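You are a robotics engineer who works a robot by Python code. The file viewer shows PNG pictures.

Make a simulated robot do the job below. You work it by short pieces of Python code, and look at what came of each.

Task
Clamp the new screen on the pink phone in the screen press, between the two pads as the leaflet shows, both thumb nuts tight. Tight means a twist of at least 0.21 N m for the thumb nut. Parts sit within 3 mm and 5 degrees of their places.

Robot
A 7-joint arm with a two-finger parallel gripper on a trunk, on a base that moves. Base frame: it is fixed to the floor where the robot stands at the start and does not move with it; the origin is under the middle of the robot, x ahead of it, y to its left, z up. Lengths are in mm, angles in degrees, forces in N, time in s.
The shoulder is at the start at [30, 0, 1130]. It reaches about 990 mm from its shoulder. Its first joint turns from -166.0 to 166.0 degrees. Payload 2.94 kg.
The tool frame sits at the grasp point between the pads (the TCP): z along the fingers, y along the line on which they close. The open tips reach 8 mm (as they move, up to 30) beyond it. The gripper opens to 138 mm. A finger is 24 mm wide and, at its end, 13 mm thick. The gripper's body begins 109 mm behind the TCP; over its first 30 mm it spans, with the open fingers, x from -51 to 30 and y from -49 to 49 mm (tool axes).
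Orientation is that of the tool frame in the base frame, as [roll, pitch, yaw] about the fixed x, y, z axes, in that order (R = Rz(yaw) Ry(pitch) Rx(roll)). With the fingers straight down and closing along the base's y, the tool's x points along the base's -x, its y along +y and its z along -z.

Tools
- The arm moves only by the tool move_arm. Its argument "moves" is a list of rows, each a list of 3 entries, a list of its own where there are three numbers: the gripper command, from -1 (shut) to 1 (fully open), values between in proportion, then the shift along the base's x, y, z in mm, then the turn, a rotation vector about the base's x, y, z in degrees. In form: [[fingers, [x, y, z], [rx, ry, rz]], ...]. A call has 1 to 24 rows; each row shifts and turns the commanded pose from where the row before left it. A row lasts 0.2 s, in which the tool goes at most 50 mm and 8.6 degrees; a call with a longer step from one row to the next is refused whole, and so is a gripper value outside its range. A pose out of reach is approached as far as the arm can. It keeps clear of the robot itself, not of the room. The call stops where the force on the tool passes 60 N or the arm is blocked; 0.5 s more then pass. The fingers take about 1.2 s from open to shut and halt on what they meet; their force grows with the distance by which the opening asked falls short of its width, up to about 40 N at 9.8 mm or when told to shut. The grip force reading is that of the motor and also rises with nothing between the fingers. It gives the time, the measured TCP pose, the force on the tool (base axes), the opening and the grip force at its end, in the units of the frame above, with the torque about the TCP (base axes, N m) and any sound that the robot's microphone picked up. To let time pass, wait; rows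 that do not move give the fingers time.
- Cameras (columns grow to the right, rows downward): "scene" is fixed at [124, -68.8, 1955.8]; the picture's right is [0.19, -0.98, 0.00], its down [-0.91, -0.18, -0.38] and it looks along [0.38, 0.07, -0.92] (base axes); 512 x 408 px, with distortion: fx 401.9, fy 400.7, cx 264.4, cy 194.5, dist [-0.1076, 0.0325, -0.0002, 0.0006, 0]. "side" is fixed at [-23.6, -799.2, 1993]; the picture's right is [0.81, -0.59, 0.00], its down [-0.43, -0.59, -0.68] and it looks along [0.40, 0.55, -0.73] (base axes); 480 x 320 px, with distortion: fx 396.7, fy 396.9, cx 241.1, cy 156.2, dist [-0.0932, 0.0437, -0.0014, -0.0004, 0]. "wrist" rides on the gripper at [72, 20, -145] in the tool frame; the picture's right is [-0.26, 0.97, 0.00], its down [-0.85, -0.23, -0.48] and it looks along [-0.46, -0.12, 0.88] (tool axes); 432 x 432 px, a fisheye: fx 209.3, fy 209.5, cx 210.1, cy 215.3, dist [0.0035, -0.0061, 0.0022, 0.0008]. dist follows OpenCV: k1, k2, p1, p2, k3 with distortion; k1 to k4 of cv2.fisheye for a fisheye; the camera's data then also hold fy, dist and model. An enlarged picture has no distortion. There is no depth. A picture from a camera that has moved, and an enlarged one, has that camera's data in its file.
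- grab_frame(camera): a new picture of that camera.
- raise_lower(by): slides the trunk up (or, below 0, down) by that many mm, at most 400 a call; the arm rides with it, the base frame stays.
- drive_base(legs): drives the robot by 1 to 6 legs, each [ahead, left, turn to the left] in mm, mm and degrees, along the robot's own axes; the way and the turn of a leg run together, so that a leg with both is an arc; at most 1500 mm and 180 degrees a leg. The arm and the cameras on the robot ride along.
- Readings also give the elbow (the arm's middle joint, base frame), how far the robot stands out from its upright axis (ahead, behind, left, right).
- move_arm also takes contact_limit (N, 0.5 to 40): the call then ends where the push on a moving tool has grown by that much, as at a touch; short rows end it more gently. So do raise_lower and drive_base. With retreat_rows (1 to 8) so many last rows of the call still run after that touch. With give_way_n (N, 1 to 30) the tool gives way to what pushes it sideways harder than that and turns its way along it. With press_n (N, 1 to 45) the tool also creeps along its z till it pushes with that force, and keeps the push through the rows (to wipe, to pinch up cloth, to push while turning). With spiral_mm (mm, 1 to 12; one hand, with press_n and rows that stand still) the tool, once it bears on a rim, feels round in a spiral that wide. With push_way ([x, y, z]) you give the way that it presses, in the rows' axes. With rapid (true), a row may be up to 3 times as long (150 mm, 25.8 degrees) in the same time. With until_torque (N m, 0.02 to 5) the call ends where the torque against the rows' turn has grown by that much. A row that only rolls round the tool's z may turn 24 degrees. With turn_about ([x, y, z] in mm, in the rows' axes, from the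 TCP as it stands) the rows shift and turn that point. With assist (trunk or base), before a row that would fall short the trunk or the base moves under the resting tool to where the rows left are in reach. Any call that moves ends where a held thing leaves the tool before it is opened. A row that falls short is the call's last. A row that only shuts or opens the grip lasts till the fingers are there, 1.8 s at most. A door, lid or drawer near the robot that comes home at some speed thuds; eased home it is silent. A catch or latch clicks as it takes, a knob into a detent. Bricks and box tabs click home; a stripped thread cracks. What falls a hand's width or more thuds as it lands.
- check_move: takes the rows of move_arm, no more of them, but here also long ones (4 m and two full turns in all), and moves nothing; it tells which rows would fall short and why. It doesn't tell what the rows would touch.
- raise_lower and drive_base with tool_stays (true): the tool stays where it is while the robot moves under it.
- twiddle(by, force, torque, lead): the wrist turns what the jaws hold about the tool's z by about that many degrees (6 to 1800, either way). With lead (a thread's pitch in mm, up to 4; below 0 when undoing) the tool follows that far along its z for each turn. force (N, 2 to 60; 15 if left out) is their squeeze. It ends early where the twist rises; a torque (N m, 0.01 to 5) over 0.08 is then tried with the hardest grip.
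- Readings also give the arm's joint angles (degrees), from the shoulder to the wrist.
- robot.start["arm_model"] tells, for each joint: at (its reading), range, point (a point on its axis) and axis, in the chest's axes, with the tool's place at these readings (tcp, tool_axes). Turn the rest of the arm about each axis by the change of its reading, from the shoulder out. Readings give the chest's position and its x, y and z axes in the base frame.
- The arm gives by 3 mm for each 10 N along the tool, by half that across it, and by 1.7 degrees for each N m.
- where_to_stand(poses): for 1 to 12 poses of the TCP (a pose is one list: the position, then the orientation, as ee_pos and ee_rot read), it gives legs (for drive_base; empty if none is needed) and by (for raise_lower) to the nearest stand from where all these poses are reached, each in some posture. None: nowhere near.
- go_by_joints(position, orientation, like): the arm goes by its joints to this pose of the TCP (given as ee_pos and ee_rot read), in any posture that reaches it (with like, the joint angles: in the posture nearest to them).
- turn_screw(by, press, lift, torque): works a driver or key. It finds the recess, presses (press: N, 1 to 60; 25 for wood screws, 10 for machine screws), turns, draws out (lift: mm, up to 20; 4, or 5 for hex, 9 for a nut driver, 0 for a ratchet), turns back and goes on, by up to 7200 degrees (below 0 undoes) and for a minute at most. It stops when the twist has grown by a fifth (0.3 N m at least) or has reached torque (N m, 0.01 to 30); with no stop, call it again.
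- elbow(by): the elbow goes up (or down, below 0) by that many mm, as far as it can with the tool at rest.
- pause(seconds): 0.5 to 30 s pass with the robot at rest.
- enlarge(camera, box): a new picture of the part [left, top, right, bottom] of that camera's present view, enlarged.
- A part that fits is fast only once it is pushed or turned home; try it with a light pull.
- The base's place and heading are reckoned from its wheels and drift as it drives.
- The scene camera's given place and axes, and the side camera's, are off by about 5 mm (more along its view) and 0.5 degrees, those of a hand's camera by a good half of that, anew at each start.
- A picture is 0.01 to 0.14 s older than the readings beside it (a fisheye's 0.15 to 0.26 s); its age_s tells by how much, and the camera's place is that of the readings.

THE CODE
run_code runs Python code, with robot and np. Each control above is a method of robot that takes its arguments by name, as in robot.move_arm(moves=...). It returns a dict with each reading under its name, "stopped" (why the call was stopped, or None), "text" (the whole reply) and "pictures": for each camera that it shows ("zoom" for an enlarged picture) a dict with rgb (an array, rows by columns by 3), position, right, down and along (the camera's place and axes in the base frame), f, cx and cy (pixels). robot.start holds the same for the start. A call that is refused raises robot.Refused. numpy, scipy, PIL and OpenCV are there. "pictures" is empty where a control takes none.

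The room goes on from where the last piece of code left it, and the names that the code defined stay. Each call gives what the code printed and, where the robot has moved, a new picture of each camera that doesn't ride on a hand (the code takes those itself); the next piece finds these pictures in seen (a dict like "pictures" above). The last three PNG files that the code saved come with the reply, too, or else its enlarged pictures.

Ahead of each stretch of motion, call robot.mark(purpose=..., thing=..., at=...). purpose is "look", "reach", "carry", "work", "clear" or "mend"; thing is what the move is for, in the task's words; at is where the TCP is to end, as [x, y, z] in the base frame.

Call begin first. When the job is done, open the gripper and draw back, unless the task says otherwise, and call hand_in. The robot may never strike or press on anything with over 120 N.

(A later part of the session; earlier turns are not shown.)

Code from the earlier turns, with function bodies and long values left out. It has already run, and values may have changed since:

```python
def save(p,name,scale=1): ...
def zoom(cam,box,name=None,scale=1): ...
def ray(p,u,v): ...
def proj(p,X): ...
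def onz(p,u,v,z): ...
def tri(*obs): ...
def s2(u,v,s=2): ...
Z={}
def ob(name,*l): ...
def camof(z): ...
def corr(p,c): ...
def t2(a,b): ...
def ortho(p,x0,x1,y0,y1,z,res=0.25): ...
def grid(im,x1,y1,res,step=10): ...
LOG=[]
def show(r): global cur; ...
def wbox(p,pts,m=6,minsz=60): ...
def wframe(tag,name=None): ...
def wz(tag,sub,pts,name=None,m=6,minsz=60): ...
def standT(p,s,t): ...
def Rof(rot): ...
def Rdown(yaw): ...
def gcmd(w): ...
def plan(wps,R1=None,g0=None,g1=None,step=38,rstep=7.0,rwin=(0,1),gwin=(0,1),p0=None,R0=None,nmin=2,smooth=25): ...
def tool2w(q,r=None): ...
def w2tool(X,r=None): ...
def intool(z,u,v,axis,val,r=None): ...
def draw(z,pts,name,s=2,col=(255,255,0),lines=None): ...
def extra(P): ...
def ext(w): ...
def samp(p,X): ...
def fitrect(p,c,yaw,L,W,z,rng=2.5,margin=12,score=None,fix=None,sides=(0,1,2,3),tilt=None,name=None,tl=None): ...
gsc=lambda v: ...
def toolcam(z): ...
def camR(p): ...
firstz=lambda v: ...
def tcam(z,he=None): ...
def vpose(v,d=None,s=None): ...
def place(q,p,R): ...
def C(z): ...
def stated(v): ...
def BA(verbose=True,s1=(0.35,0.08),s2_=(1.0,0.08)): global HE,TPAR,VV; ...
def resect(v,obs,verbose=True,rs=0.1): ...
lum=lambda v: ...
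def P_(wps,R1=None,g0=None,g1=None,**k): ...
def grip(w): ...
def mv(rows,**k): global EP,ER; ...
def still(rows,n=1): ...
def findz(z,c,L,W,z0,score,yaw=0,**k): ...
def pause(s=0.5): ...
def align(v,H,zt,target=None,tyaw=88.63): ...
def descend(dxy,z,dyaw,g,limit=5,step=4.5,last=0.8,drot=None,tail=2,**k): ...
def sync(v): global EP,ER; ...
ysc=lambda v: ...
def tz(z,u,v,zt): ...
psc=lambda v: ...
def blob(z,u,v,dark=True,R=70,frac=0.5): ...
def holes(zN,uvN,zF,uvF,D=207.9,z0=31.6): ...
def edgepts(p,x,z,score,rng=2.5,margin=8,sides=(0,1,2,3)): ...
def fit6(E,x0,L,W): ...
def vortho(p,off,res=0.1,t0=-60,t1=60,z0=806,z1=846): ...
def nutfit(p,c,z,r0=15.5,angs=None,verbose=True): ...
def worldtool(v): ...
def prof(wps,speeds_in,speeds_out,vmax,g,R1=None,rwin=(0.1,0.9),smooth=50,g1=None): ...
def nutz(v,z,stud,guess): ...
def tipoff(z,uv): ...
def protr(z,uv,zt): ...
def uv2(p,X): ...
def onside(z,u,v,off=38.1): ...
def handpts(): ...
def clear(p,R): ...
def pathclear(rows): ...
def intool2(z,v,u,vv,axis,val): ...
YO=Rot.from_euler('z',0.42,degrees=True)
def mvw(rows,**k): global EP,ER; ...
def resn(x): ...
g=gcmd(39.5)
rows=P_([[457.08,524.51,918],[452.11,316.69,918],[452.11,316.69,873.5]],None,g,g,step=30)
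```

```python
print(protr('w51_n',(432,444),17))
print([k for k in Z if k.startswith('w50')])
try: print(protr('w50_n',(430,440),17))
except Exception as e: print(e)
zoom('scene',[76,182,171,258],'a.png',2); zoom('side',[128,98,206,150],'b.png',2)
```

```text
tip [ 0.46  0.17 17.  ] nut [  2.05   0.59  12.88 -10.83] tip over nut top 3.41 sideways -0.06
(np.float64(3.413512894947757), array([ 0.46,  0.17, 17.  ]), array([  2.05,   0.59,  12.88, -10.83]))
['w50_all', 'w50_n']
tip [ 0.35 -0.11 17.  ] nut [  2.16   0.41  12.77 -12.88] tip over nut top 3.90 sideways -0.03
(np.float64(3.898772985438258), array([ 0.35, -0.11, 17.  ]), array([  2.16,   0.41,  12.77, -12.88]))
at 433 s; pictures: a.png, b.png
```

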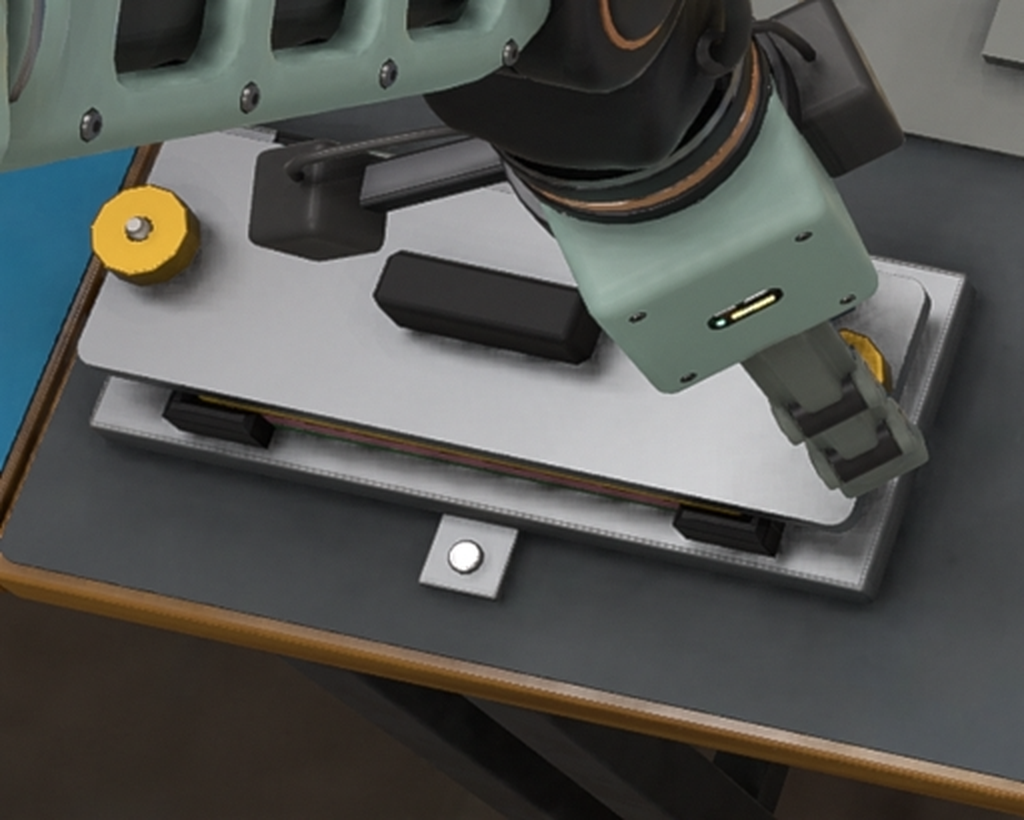

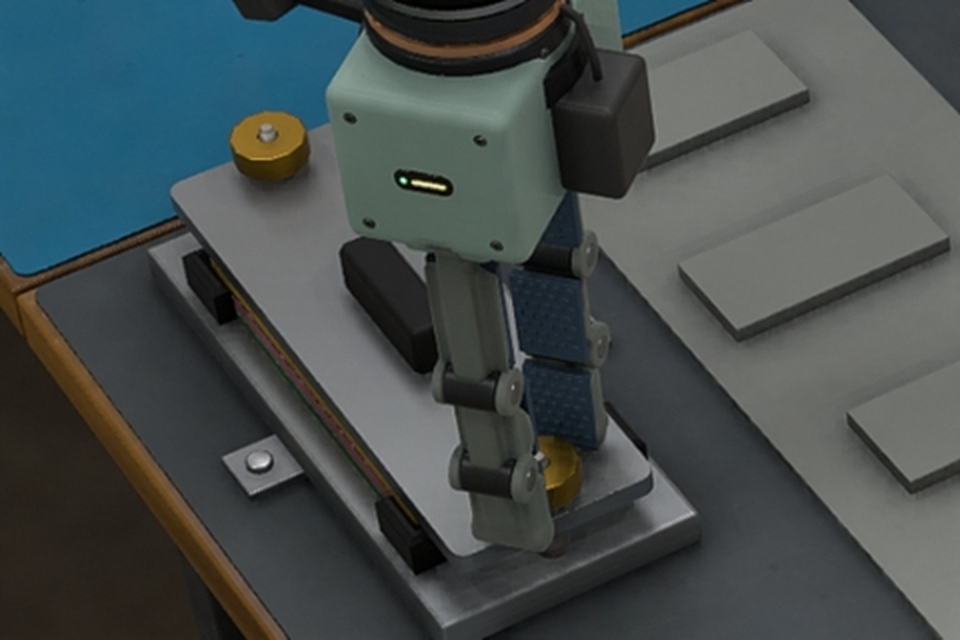

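```python
robot.mark(purpose="work",thing="right thumb nut",at=[448.0,319.0,873.0])
r=show(robot.twiddle(by=540,lead=1.0,force=15,torque=0.3)); print(r['text'])
wframe('w52'); wz('w52','n',[tool2w([0,0,20])],'c.png',minsz=72)
zoom('scene',[76,182,171,258],'a.png',2); zoom('side',[128,98,206,150],'b.png',2)
```

```text
t 462.7 pos [447.3, 320.3, 872.0] rot [-179.6, -0.6, 150.6] F [-0.5, 0.0, 0.5] T [-0.03, 0.01, 0.0] w 40.2 gf 0.1 stopped the twist at the wrist rose to the torque asked for
time_s: 462.7
ee_pos: [447.3, 320.3, 872.0]
ee_rot: [-179.6, -0.6, 150.6]
wrist_force: [-0.5, 0.0, 0.5]
mean force: [0.31, -0.1, -0.03]
wrist_torque: [-0.03, 0.01, 0.0]
grip_width: 40.2
grip_force: 0.1
joint angles: [-18.8, 26.8, -9.2, 125.5, 8.6, 29.0, 32.8]
elbow: [256.3, 303.8, 1438.6]
trunk travel left (down, up): [-350.0, 104.0]
robot x, y, heading: [42.3, 246.1, 0.6]
stands out: [460.0, 283.0, 283.0, 283.0]
chest position: [42.9, 245.4, 1129.0]
chest axes: [[1.0, 0.0062, 0.0], [-0.0062, 1.0, 0.0], [0.0, 0.0, 1.0]]
fingers rolled: 160.0
strokes: 5
stopped: the twist at the wrist rose to the torque asked for
at 463 s; pictures: scene, side, c.png, a.png, b.png
```

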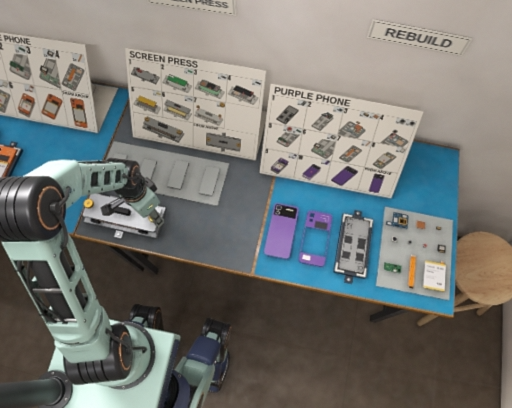

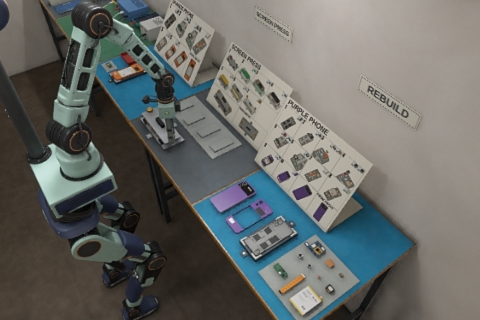

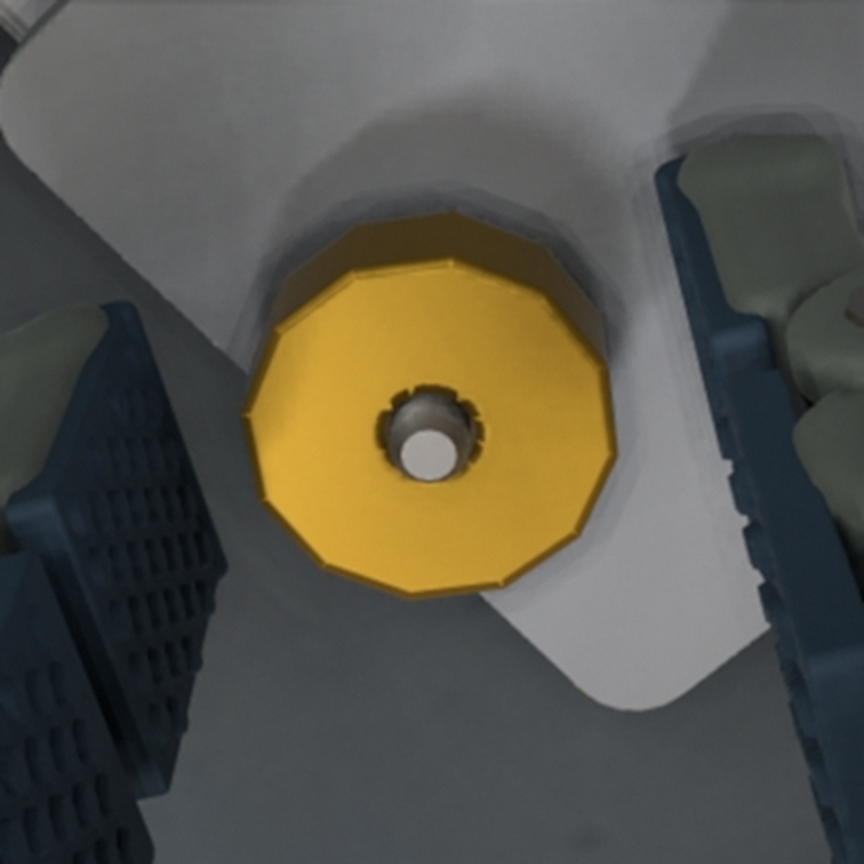

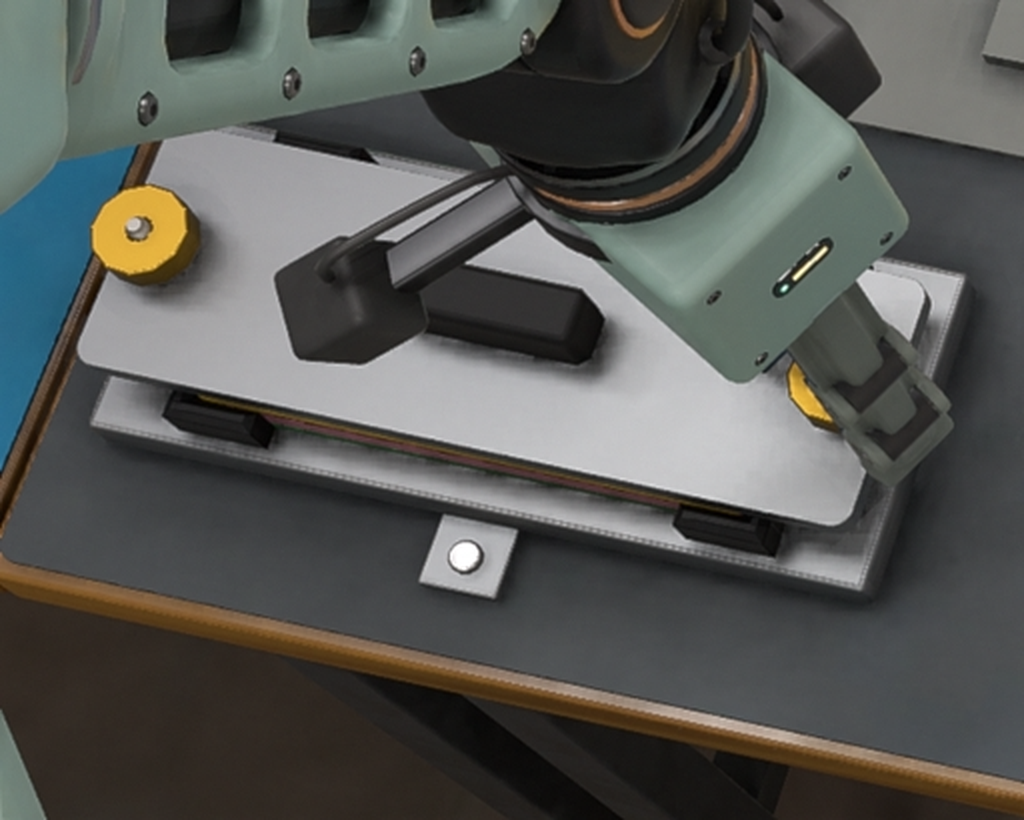

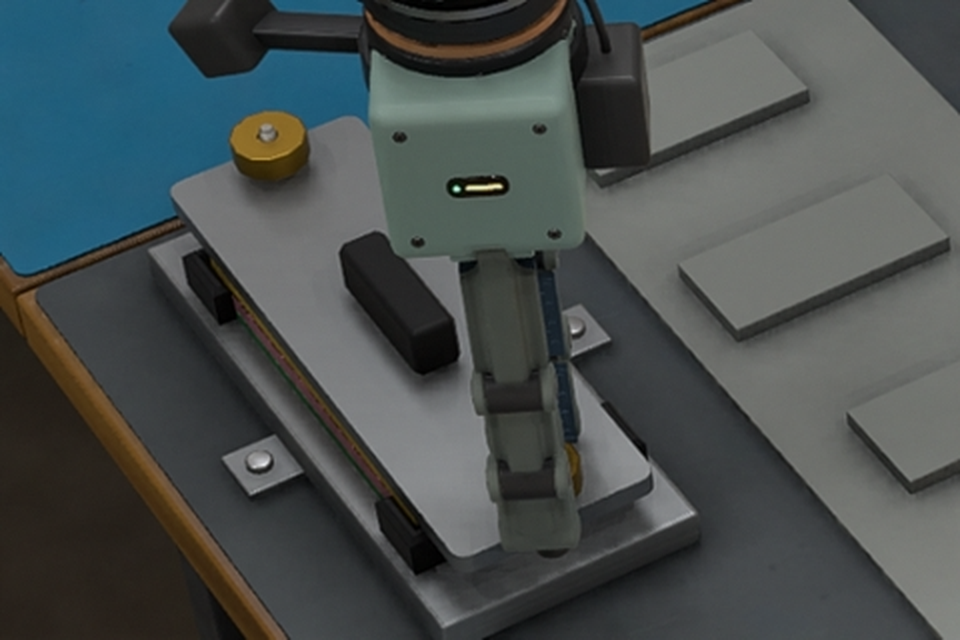

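```python
h,t,x=protr('w52_n',(428,455),16.5)
ER=Rdown(150.6+0.42); 
EP=np.array([452.11,316.69,873.06]); 
off=ER.apply([t[0],t[1],0]); print('stud minus tcp',off)
EP[:2]-=off[:2]
g=gcmd(40.2)
robot.mark(purpose="reach",thing="left thumb nut",at=[451.5,527.0,873.0])
rows=P_([[EP[0],EP[1],918],[457.08,524.51,918],[457.08,524.51,873.2]],None,g,g,step=30)
mvw(still(rows,3))
wframe('w53'); wz('w53','n',[tool2w([0,0,20])],'c.png',minsz=72)
print(protr('w53_n',(430,445),16.7))
```

```text
tip [-0.12 -0.26 16.5 ] nut [ 1.62  0.32 12.86  6.95] tip over nut top 3.77 sideways 0.04
stud minus tcp [-0.02 -0.28 -0.  ]
t 466.0 pos [451.6, 526.4, 871.9] rot [-179.7, -0.5, 150.4] F [0.7, -0.4, -0.2] T [0.0, 0.04, -0.04] w 40.2 gf 0.1 stopped None
   est [457.08 524.51 873.2 ] [180.     0.   151.02] [0.11, -0.11, 0.01]
tip [-0.5   0.57 16.7 ] nut [ 1.27  1.1  12.85  7.15] tip over nut top 3.79 sideways 0.01
(np.float64(3.793442396721548), array([-0.5 ,  0.57, 16.7 ]), array([ 1.27,  1.1 , 12.85,  7.15]))
at 466 s; pictures: scene, side, c.png
```

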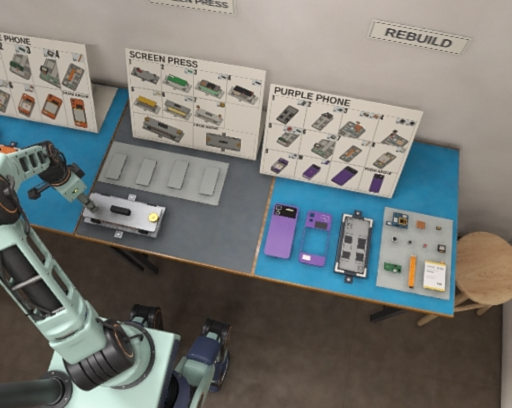

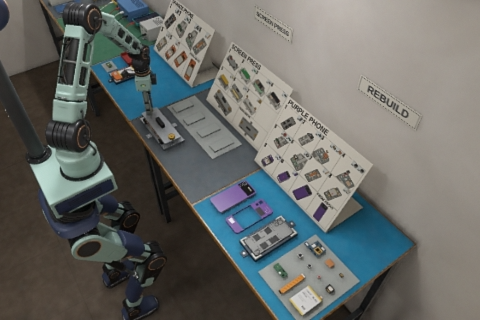

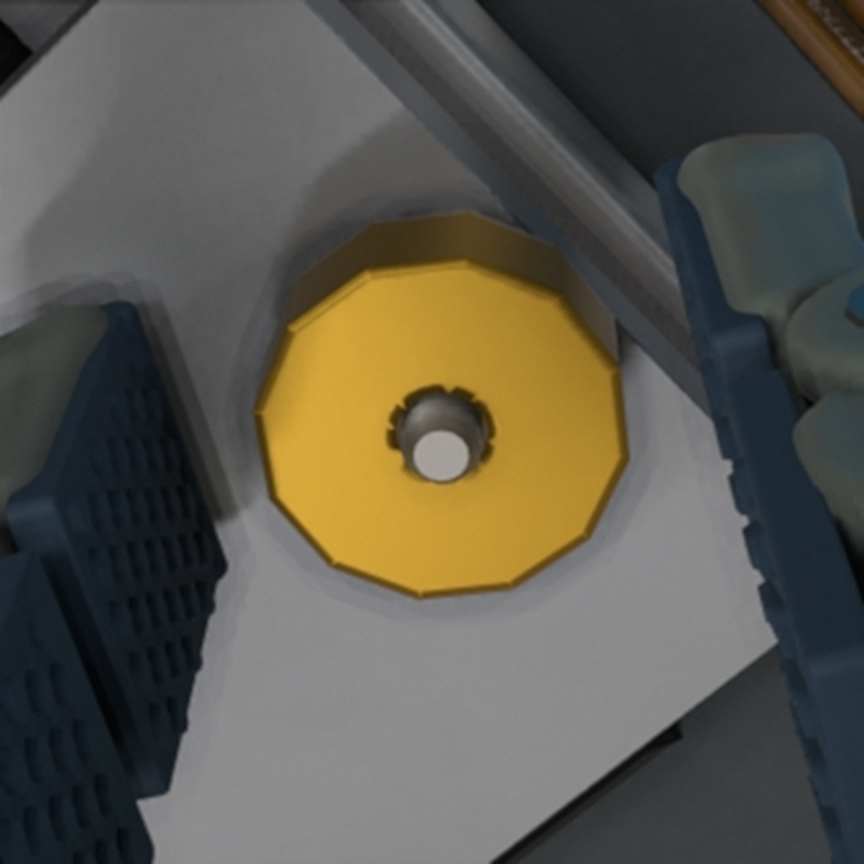

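```python
robot.mark(purpose="work",thing="left thumb nut",at=[451.5,527.0,873.0])
off=ER.apply([-0.5,0.57,0])
r=mvw([[-1,[float(off[0]),float(off[1]),0],[0,0,0]],[-1,[0,0,0],[0,0,0]],[-1,[0,0,0],[0,0,0]]])
r=mvw([[-1,[0,0,0],[0,0,-2.0]]]*20,until_torque=0.28); print(r['text'])
wframe('w54'); wz('w54','n',[tool2w([0,0,20])],'c.png',minsz=72)
```

```text
t 467.2 pos [453.6, 527.1, 872.4] rot [-179.7, -0.5, 150.4] F [-0.1, 1.2, 0.6] T [0.04, 0.03, -0.03] w 27.7 gf 39.6 stopped None
   est [457.79 524.77 873.2 ] [180.     0.   151.02] [-0.7, 1.21, -0.1]
t 469.9 pos [453.4, 527.2, 872.2] rot [-179.6, -0.5, 135.1] F [-0.7, 0.5, -0.4] T [0.03, -0.03, -0.11] w 25.9 gf 39.7 stopped stopped in row 10: the torque grew by the amount asked; the commanded pose is now the measured one
   est [457.79 524.77 873.2 ] [180.     0.   111.02] None
time_s: 469.9
ee_pos: [453.4, 527.2, 872.2]
ee_rot: [-179.6, -0.5, 135.1]
wrist_force: [-0.7, 0.5, -0.4]
wrist_torque: [0.03, -0.03, -0.11]
grip_width: 25.9
grip_force: 39.7
joint angles: [-44.2, 35.9, -10.2, 107.6, 10.2, 37.8, 73.0]
elbow: [247.2, 406.0, 1399.2]
joints allow a turn about the tool's z of: [140.0, -300.0]
trunk travel left (down, up): [-350.0, 104.0]
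robot x, y, heading: [42.3, 246.2, 0.6]
stands out: [467.0, 283.0, 367.0, 283.0]
chest position: [42.8, 245.5, 1129.0]
chest axes: [[1.0, 0.0062, 0.0], [-0.0062, 1.0, 0.0], [0.0, 0.0, 1.0]]
stopped in row 10: the torque grew by the amount asked; the commanded pose is now the measured one
at 470 s; pictures: scene, side, c.png
```

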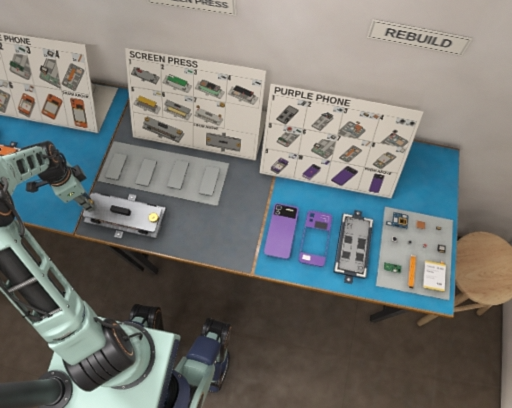

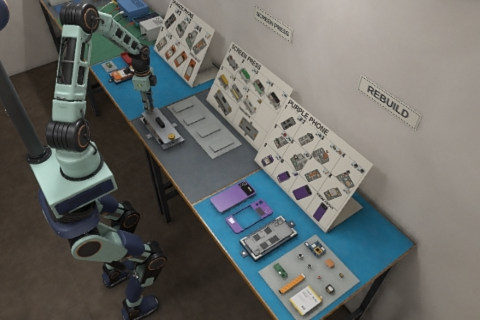

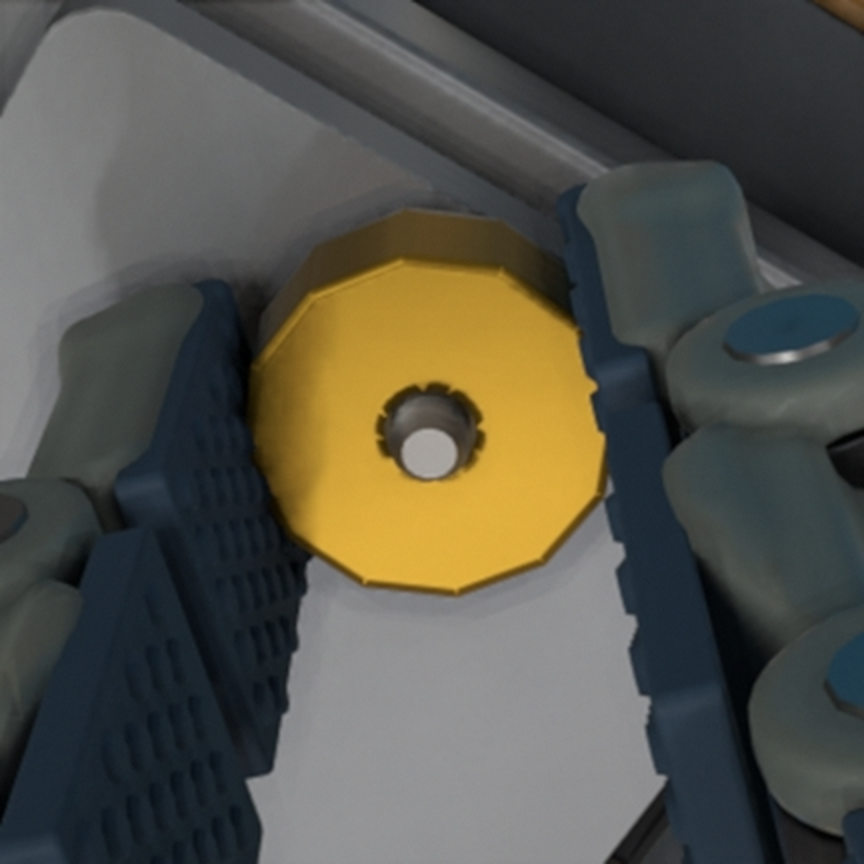

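```python
t=tz('w54_n',*tipoff('w54_n',(429,453)),16.7); print(t)
for angs in (None,np.r_[np.arange(-60,61,2),np.arange(120,241,2)]):
    nutfit(tcam('w54_n'),t,20.5,r0=13.2,angs=angs)
    nutfit(tcam('w53_n'),[-0.5,0.57],20.5,r0=13.2,angs=angs)
print('expected if the nut stood still', 7.15-(150.4-135.1))
```

```text
[-0.09 -0.18 16.7 ]
nut [-0.02 -0.33 13.17 -8.42] inliers 136 180
nut [-0.46  0.59 13.15  7.04] inliers 149 180
nut [-0.01 -0.38 13.22 -8.18] inliers 115 122
nut [-0.39  0.52 13.25  7.12] inliers 110 122
expected if the nut stood still -8.150000000000011
at 470 s; pictures: none, as the robot has not moved
```

```python
EP=np.array([457.8,524.8,873.2]); ER=Rdown(135.5)
g=gcmd(45)
path=P_([[457.8,524.8,960],[400,540,1020]],None,g,1.0,step=32,gwin=(0.25,1.0),smooth=45)
rows=[[g,[0,0,0],[0,0,0]]]+path
ck=robot.check_move(moves=[[a,[float(v) for v in YO.apply(d)],[float(v) for v in YO.apply(w)]] for a,d,w in rows]); print(ck['text'])
if 'every row is in reach' in ck['text']:
    robot.mark(purpose="clear",thing="left thumb nut",at=[395,543,1020])
    r=mvw(still(rows,2)); print(r['text'])
    wframe('w55'); wz('w55','p',[[395,300,839],[510,300,839],[395,545,839],[510,545,839]],'c.png')
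    Z['fin_scene']=zoom('scene',[76,182,171,258],'a.png',2); Z['fin_side']=zoom('side',[128,98,206,150],'b.png',2)
```

```text
every row is in reach
t 472.2 pos [395.6, 542.3, 1018.9] rot [-179.7, -0.3, 135.5] F [0.7, -0.7, -0.6] T [-0.02, -0.01, 0.03] w 138.0 gf 0.1 stopped None
   est [ 400.  540. 1020.] [180.    0.  135.5] [-0.36, 0.57, 0.07]
time_s: 472.2
ee_pos: [395.6, 542.3, 1018.9]
ee_rot: [-179.7, -0.3, 135.5]
wrist_force: [0.7, -0.7, -0.6]
mean force: [-0.36, 0.57, 0.07]
wrist_torque: [-0.02, -0.01, 0.03]
grip_width: 138.0
grip_force: 0.1
joint angles: [-52.2, 16.6, -11.8, 109.1, 4.4, 55.0, 83.2]
elbow: [160.3, 348.6, 1463.4]
joints allow a turn about the tool's z of: [140.0, -270.0]
trunk travel left (down, up): [-350.0, 104.0]
robot x, y, heading: [42.3, 246.1, 0.6]
stands out: [424.0, 283.0, 382.0, 283.0]
chest position: [42.8, 245.4, 1129.0]
chest axes: [[1.0, 0.0062, 0.0], [-0.0062, 1.0, 0.0], [0.0, 0.0, 1.0]]
at 472 s; pictures: scene, side, c.png, a.png, b.png
```

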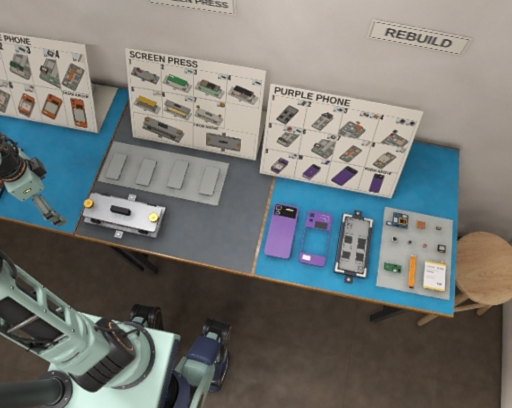

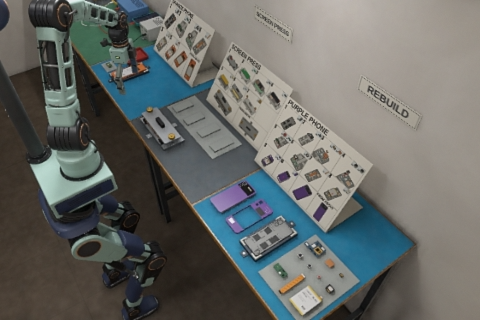

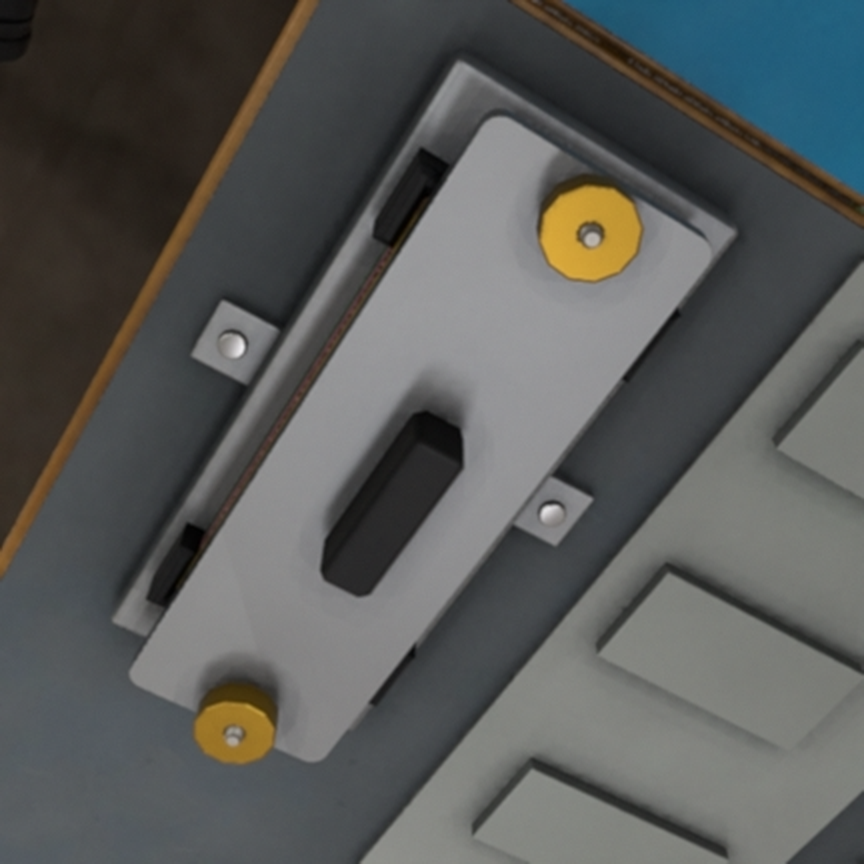

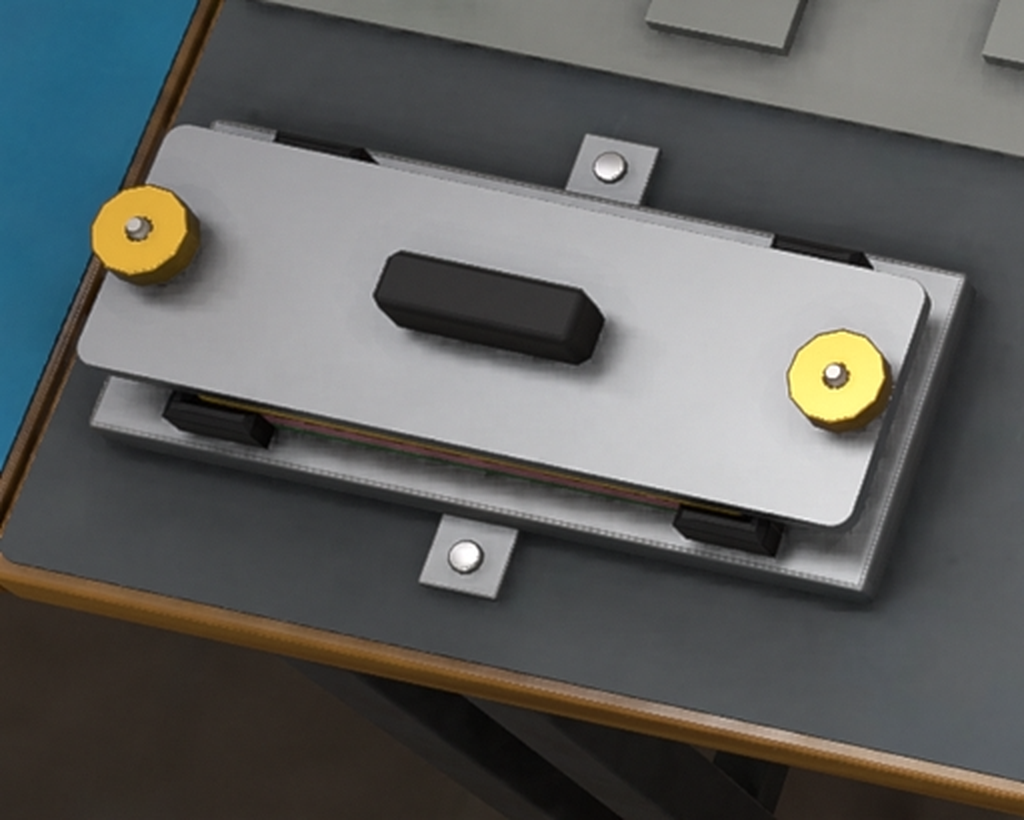

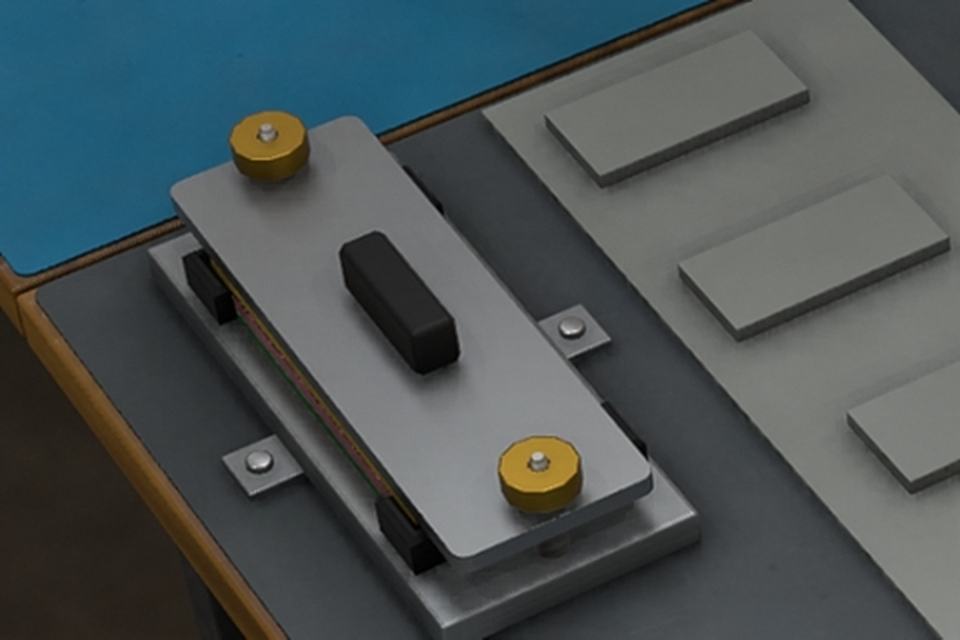

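```python
from PIL import Image
zoom('scene',[120,42,272,164],'a.png',2)
a=robot.start['pictures']['scene']['rgb']; b=robot.grab_frame(camera='scene')['pictures']['scene']['rgb']
Image.fromarray(np.concatenate([a,b],1).astype('uint8')).resize((2048,816),Image.LANCZOS).save('b.png')
a=robot.start['pictures']['side']['rgb']; b=robot.grab_frame(camera='side')['pictures']['side']['rgb']
Image.fromarray(np.concatenate([a,b],1).astype('uint8')).resize((1920,640),Image.LANCZOS).save('c.png')
```

```text
at 472 s; pictures: a.png, c.png
```

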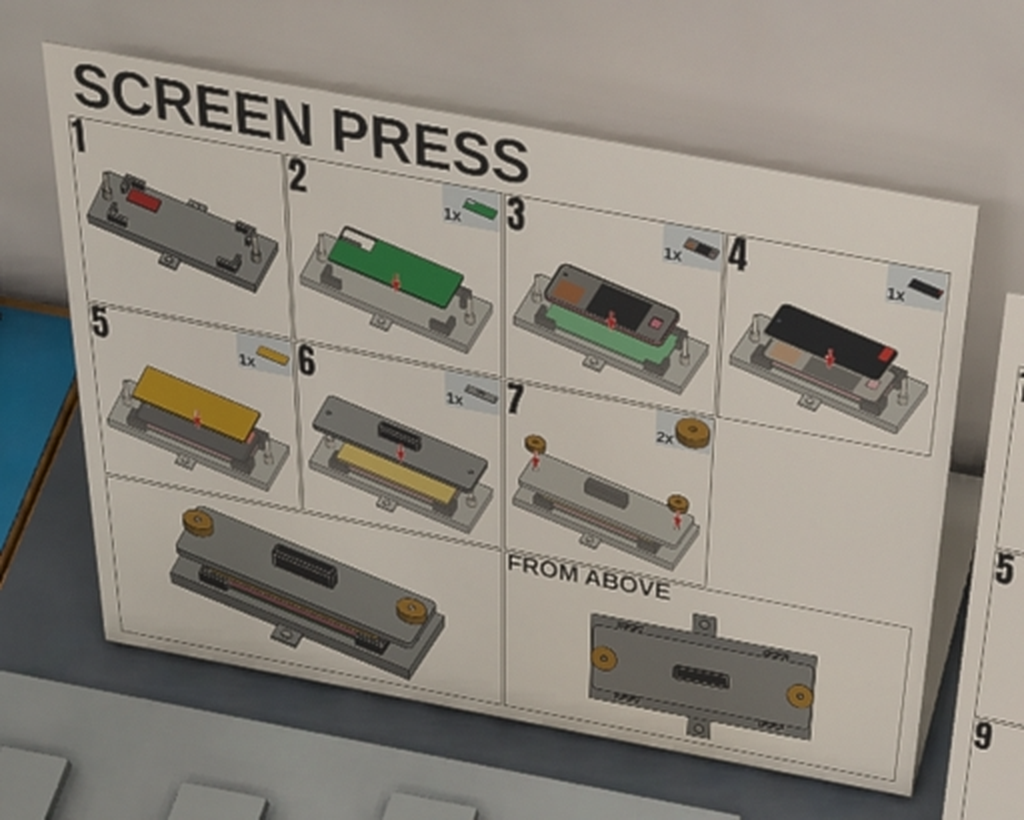

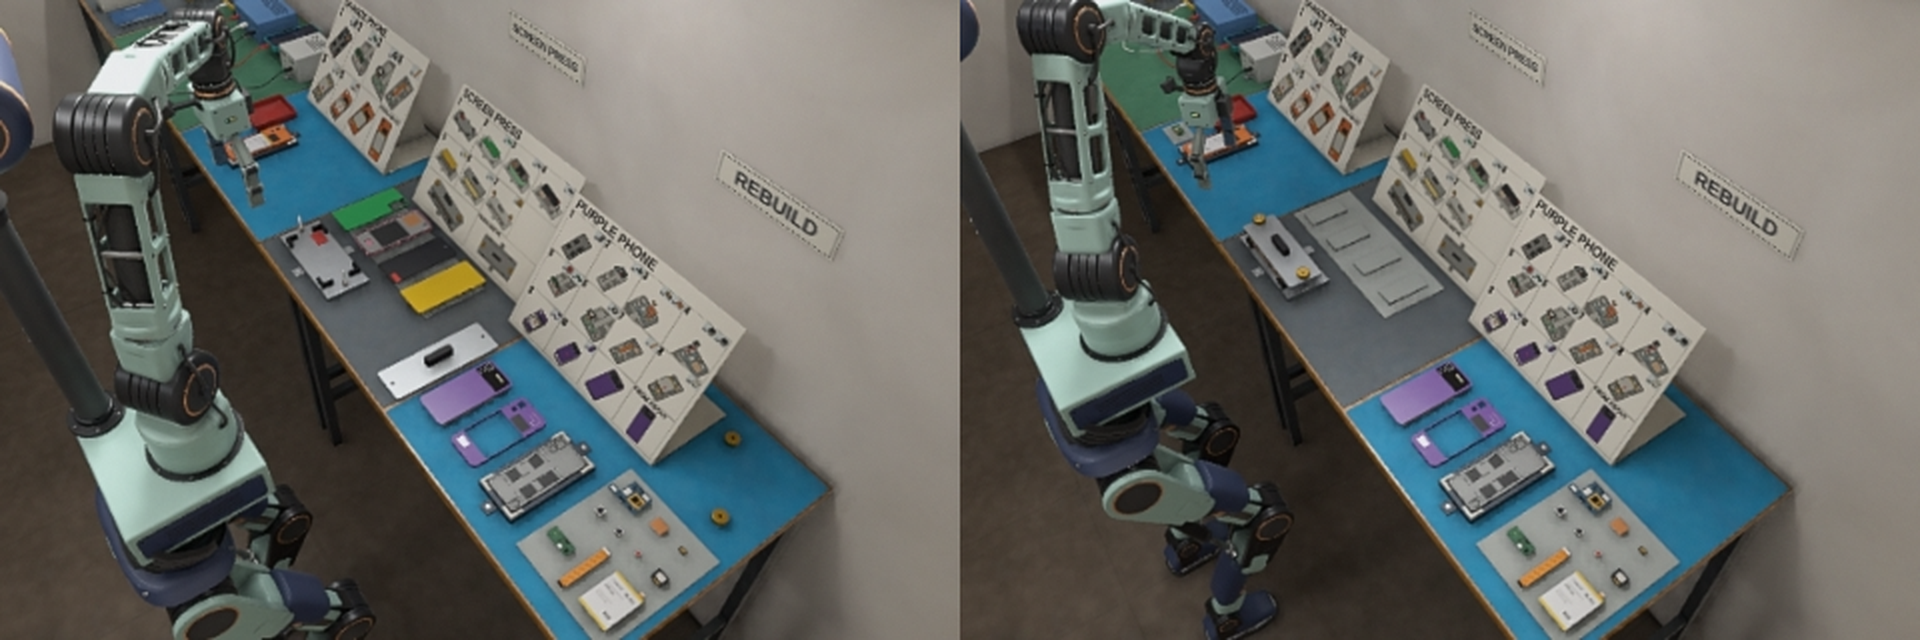

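Request:
hand_in()

```text
Handed in.
```

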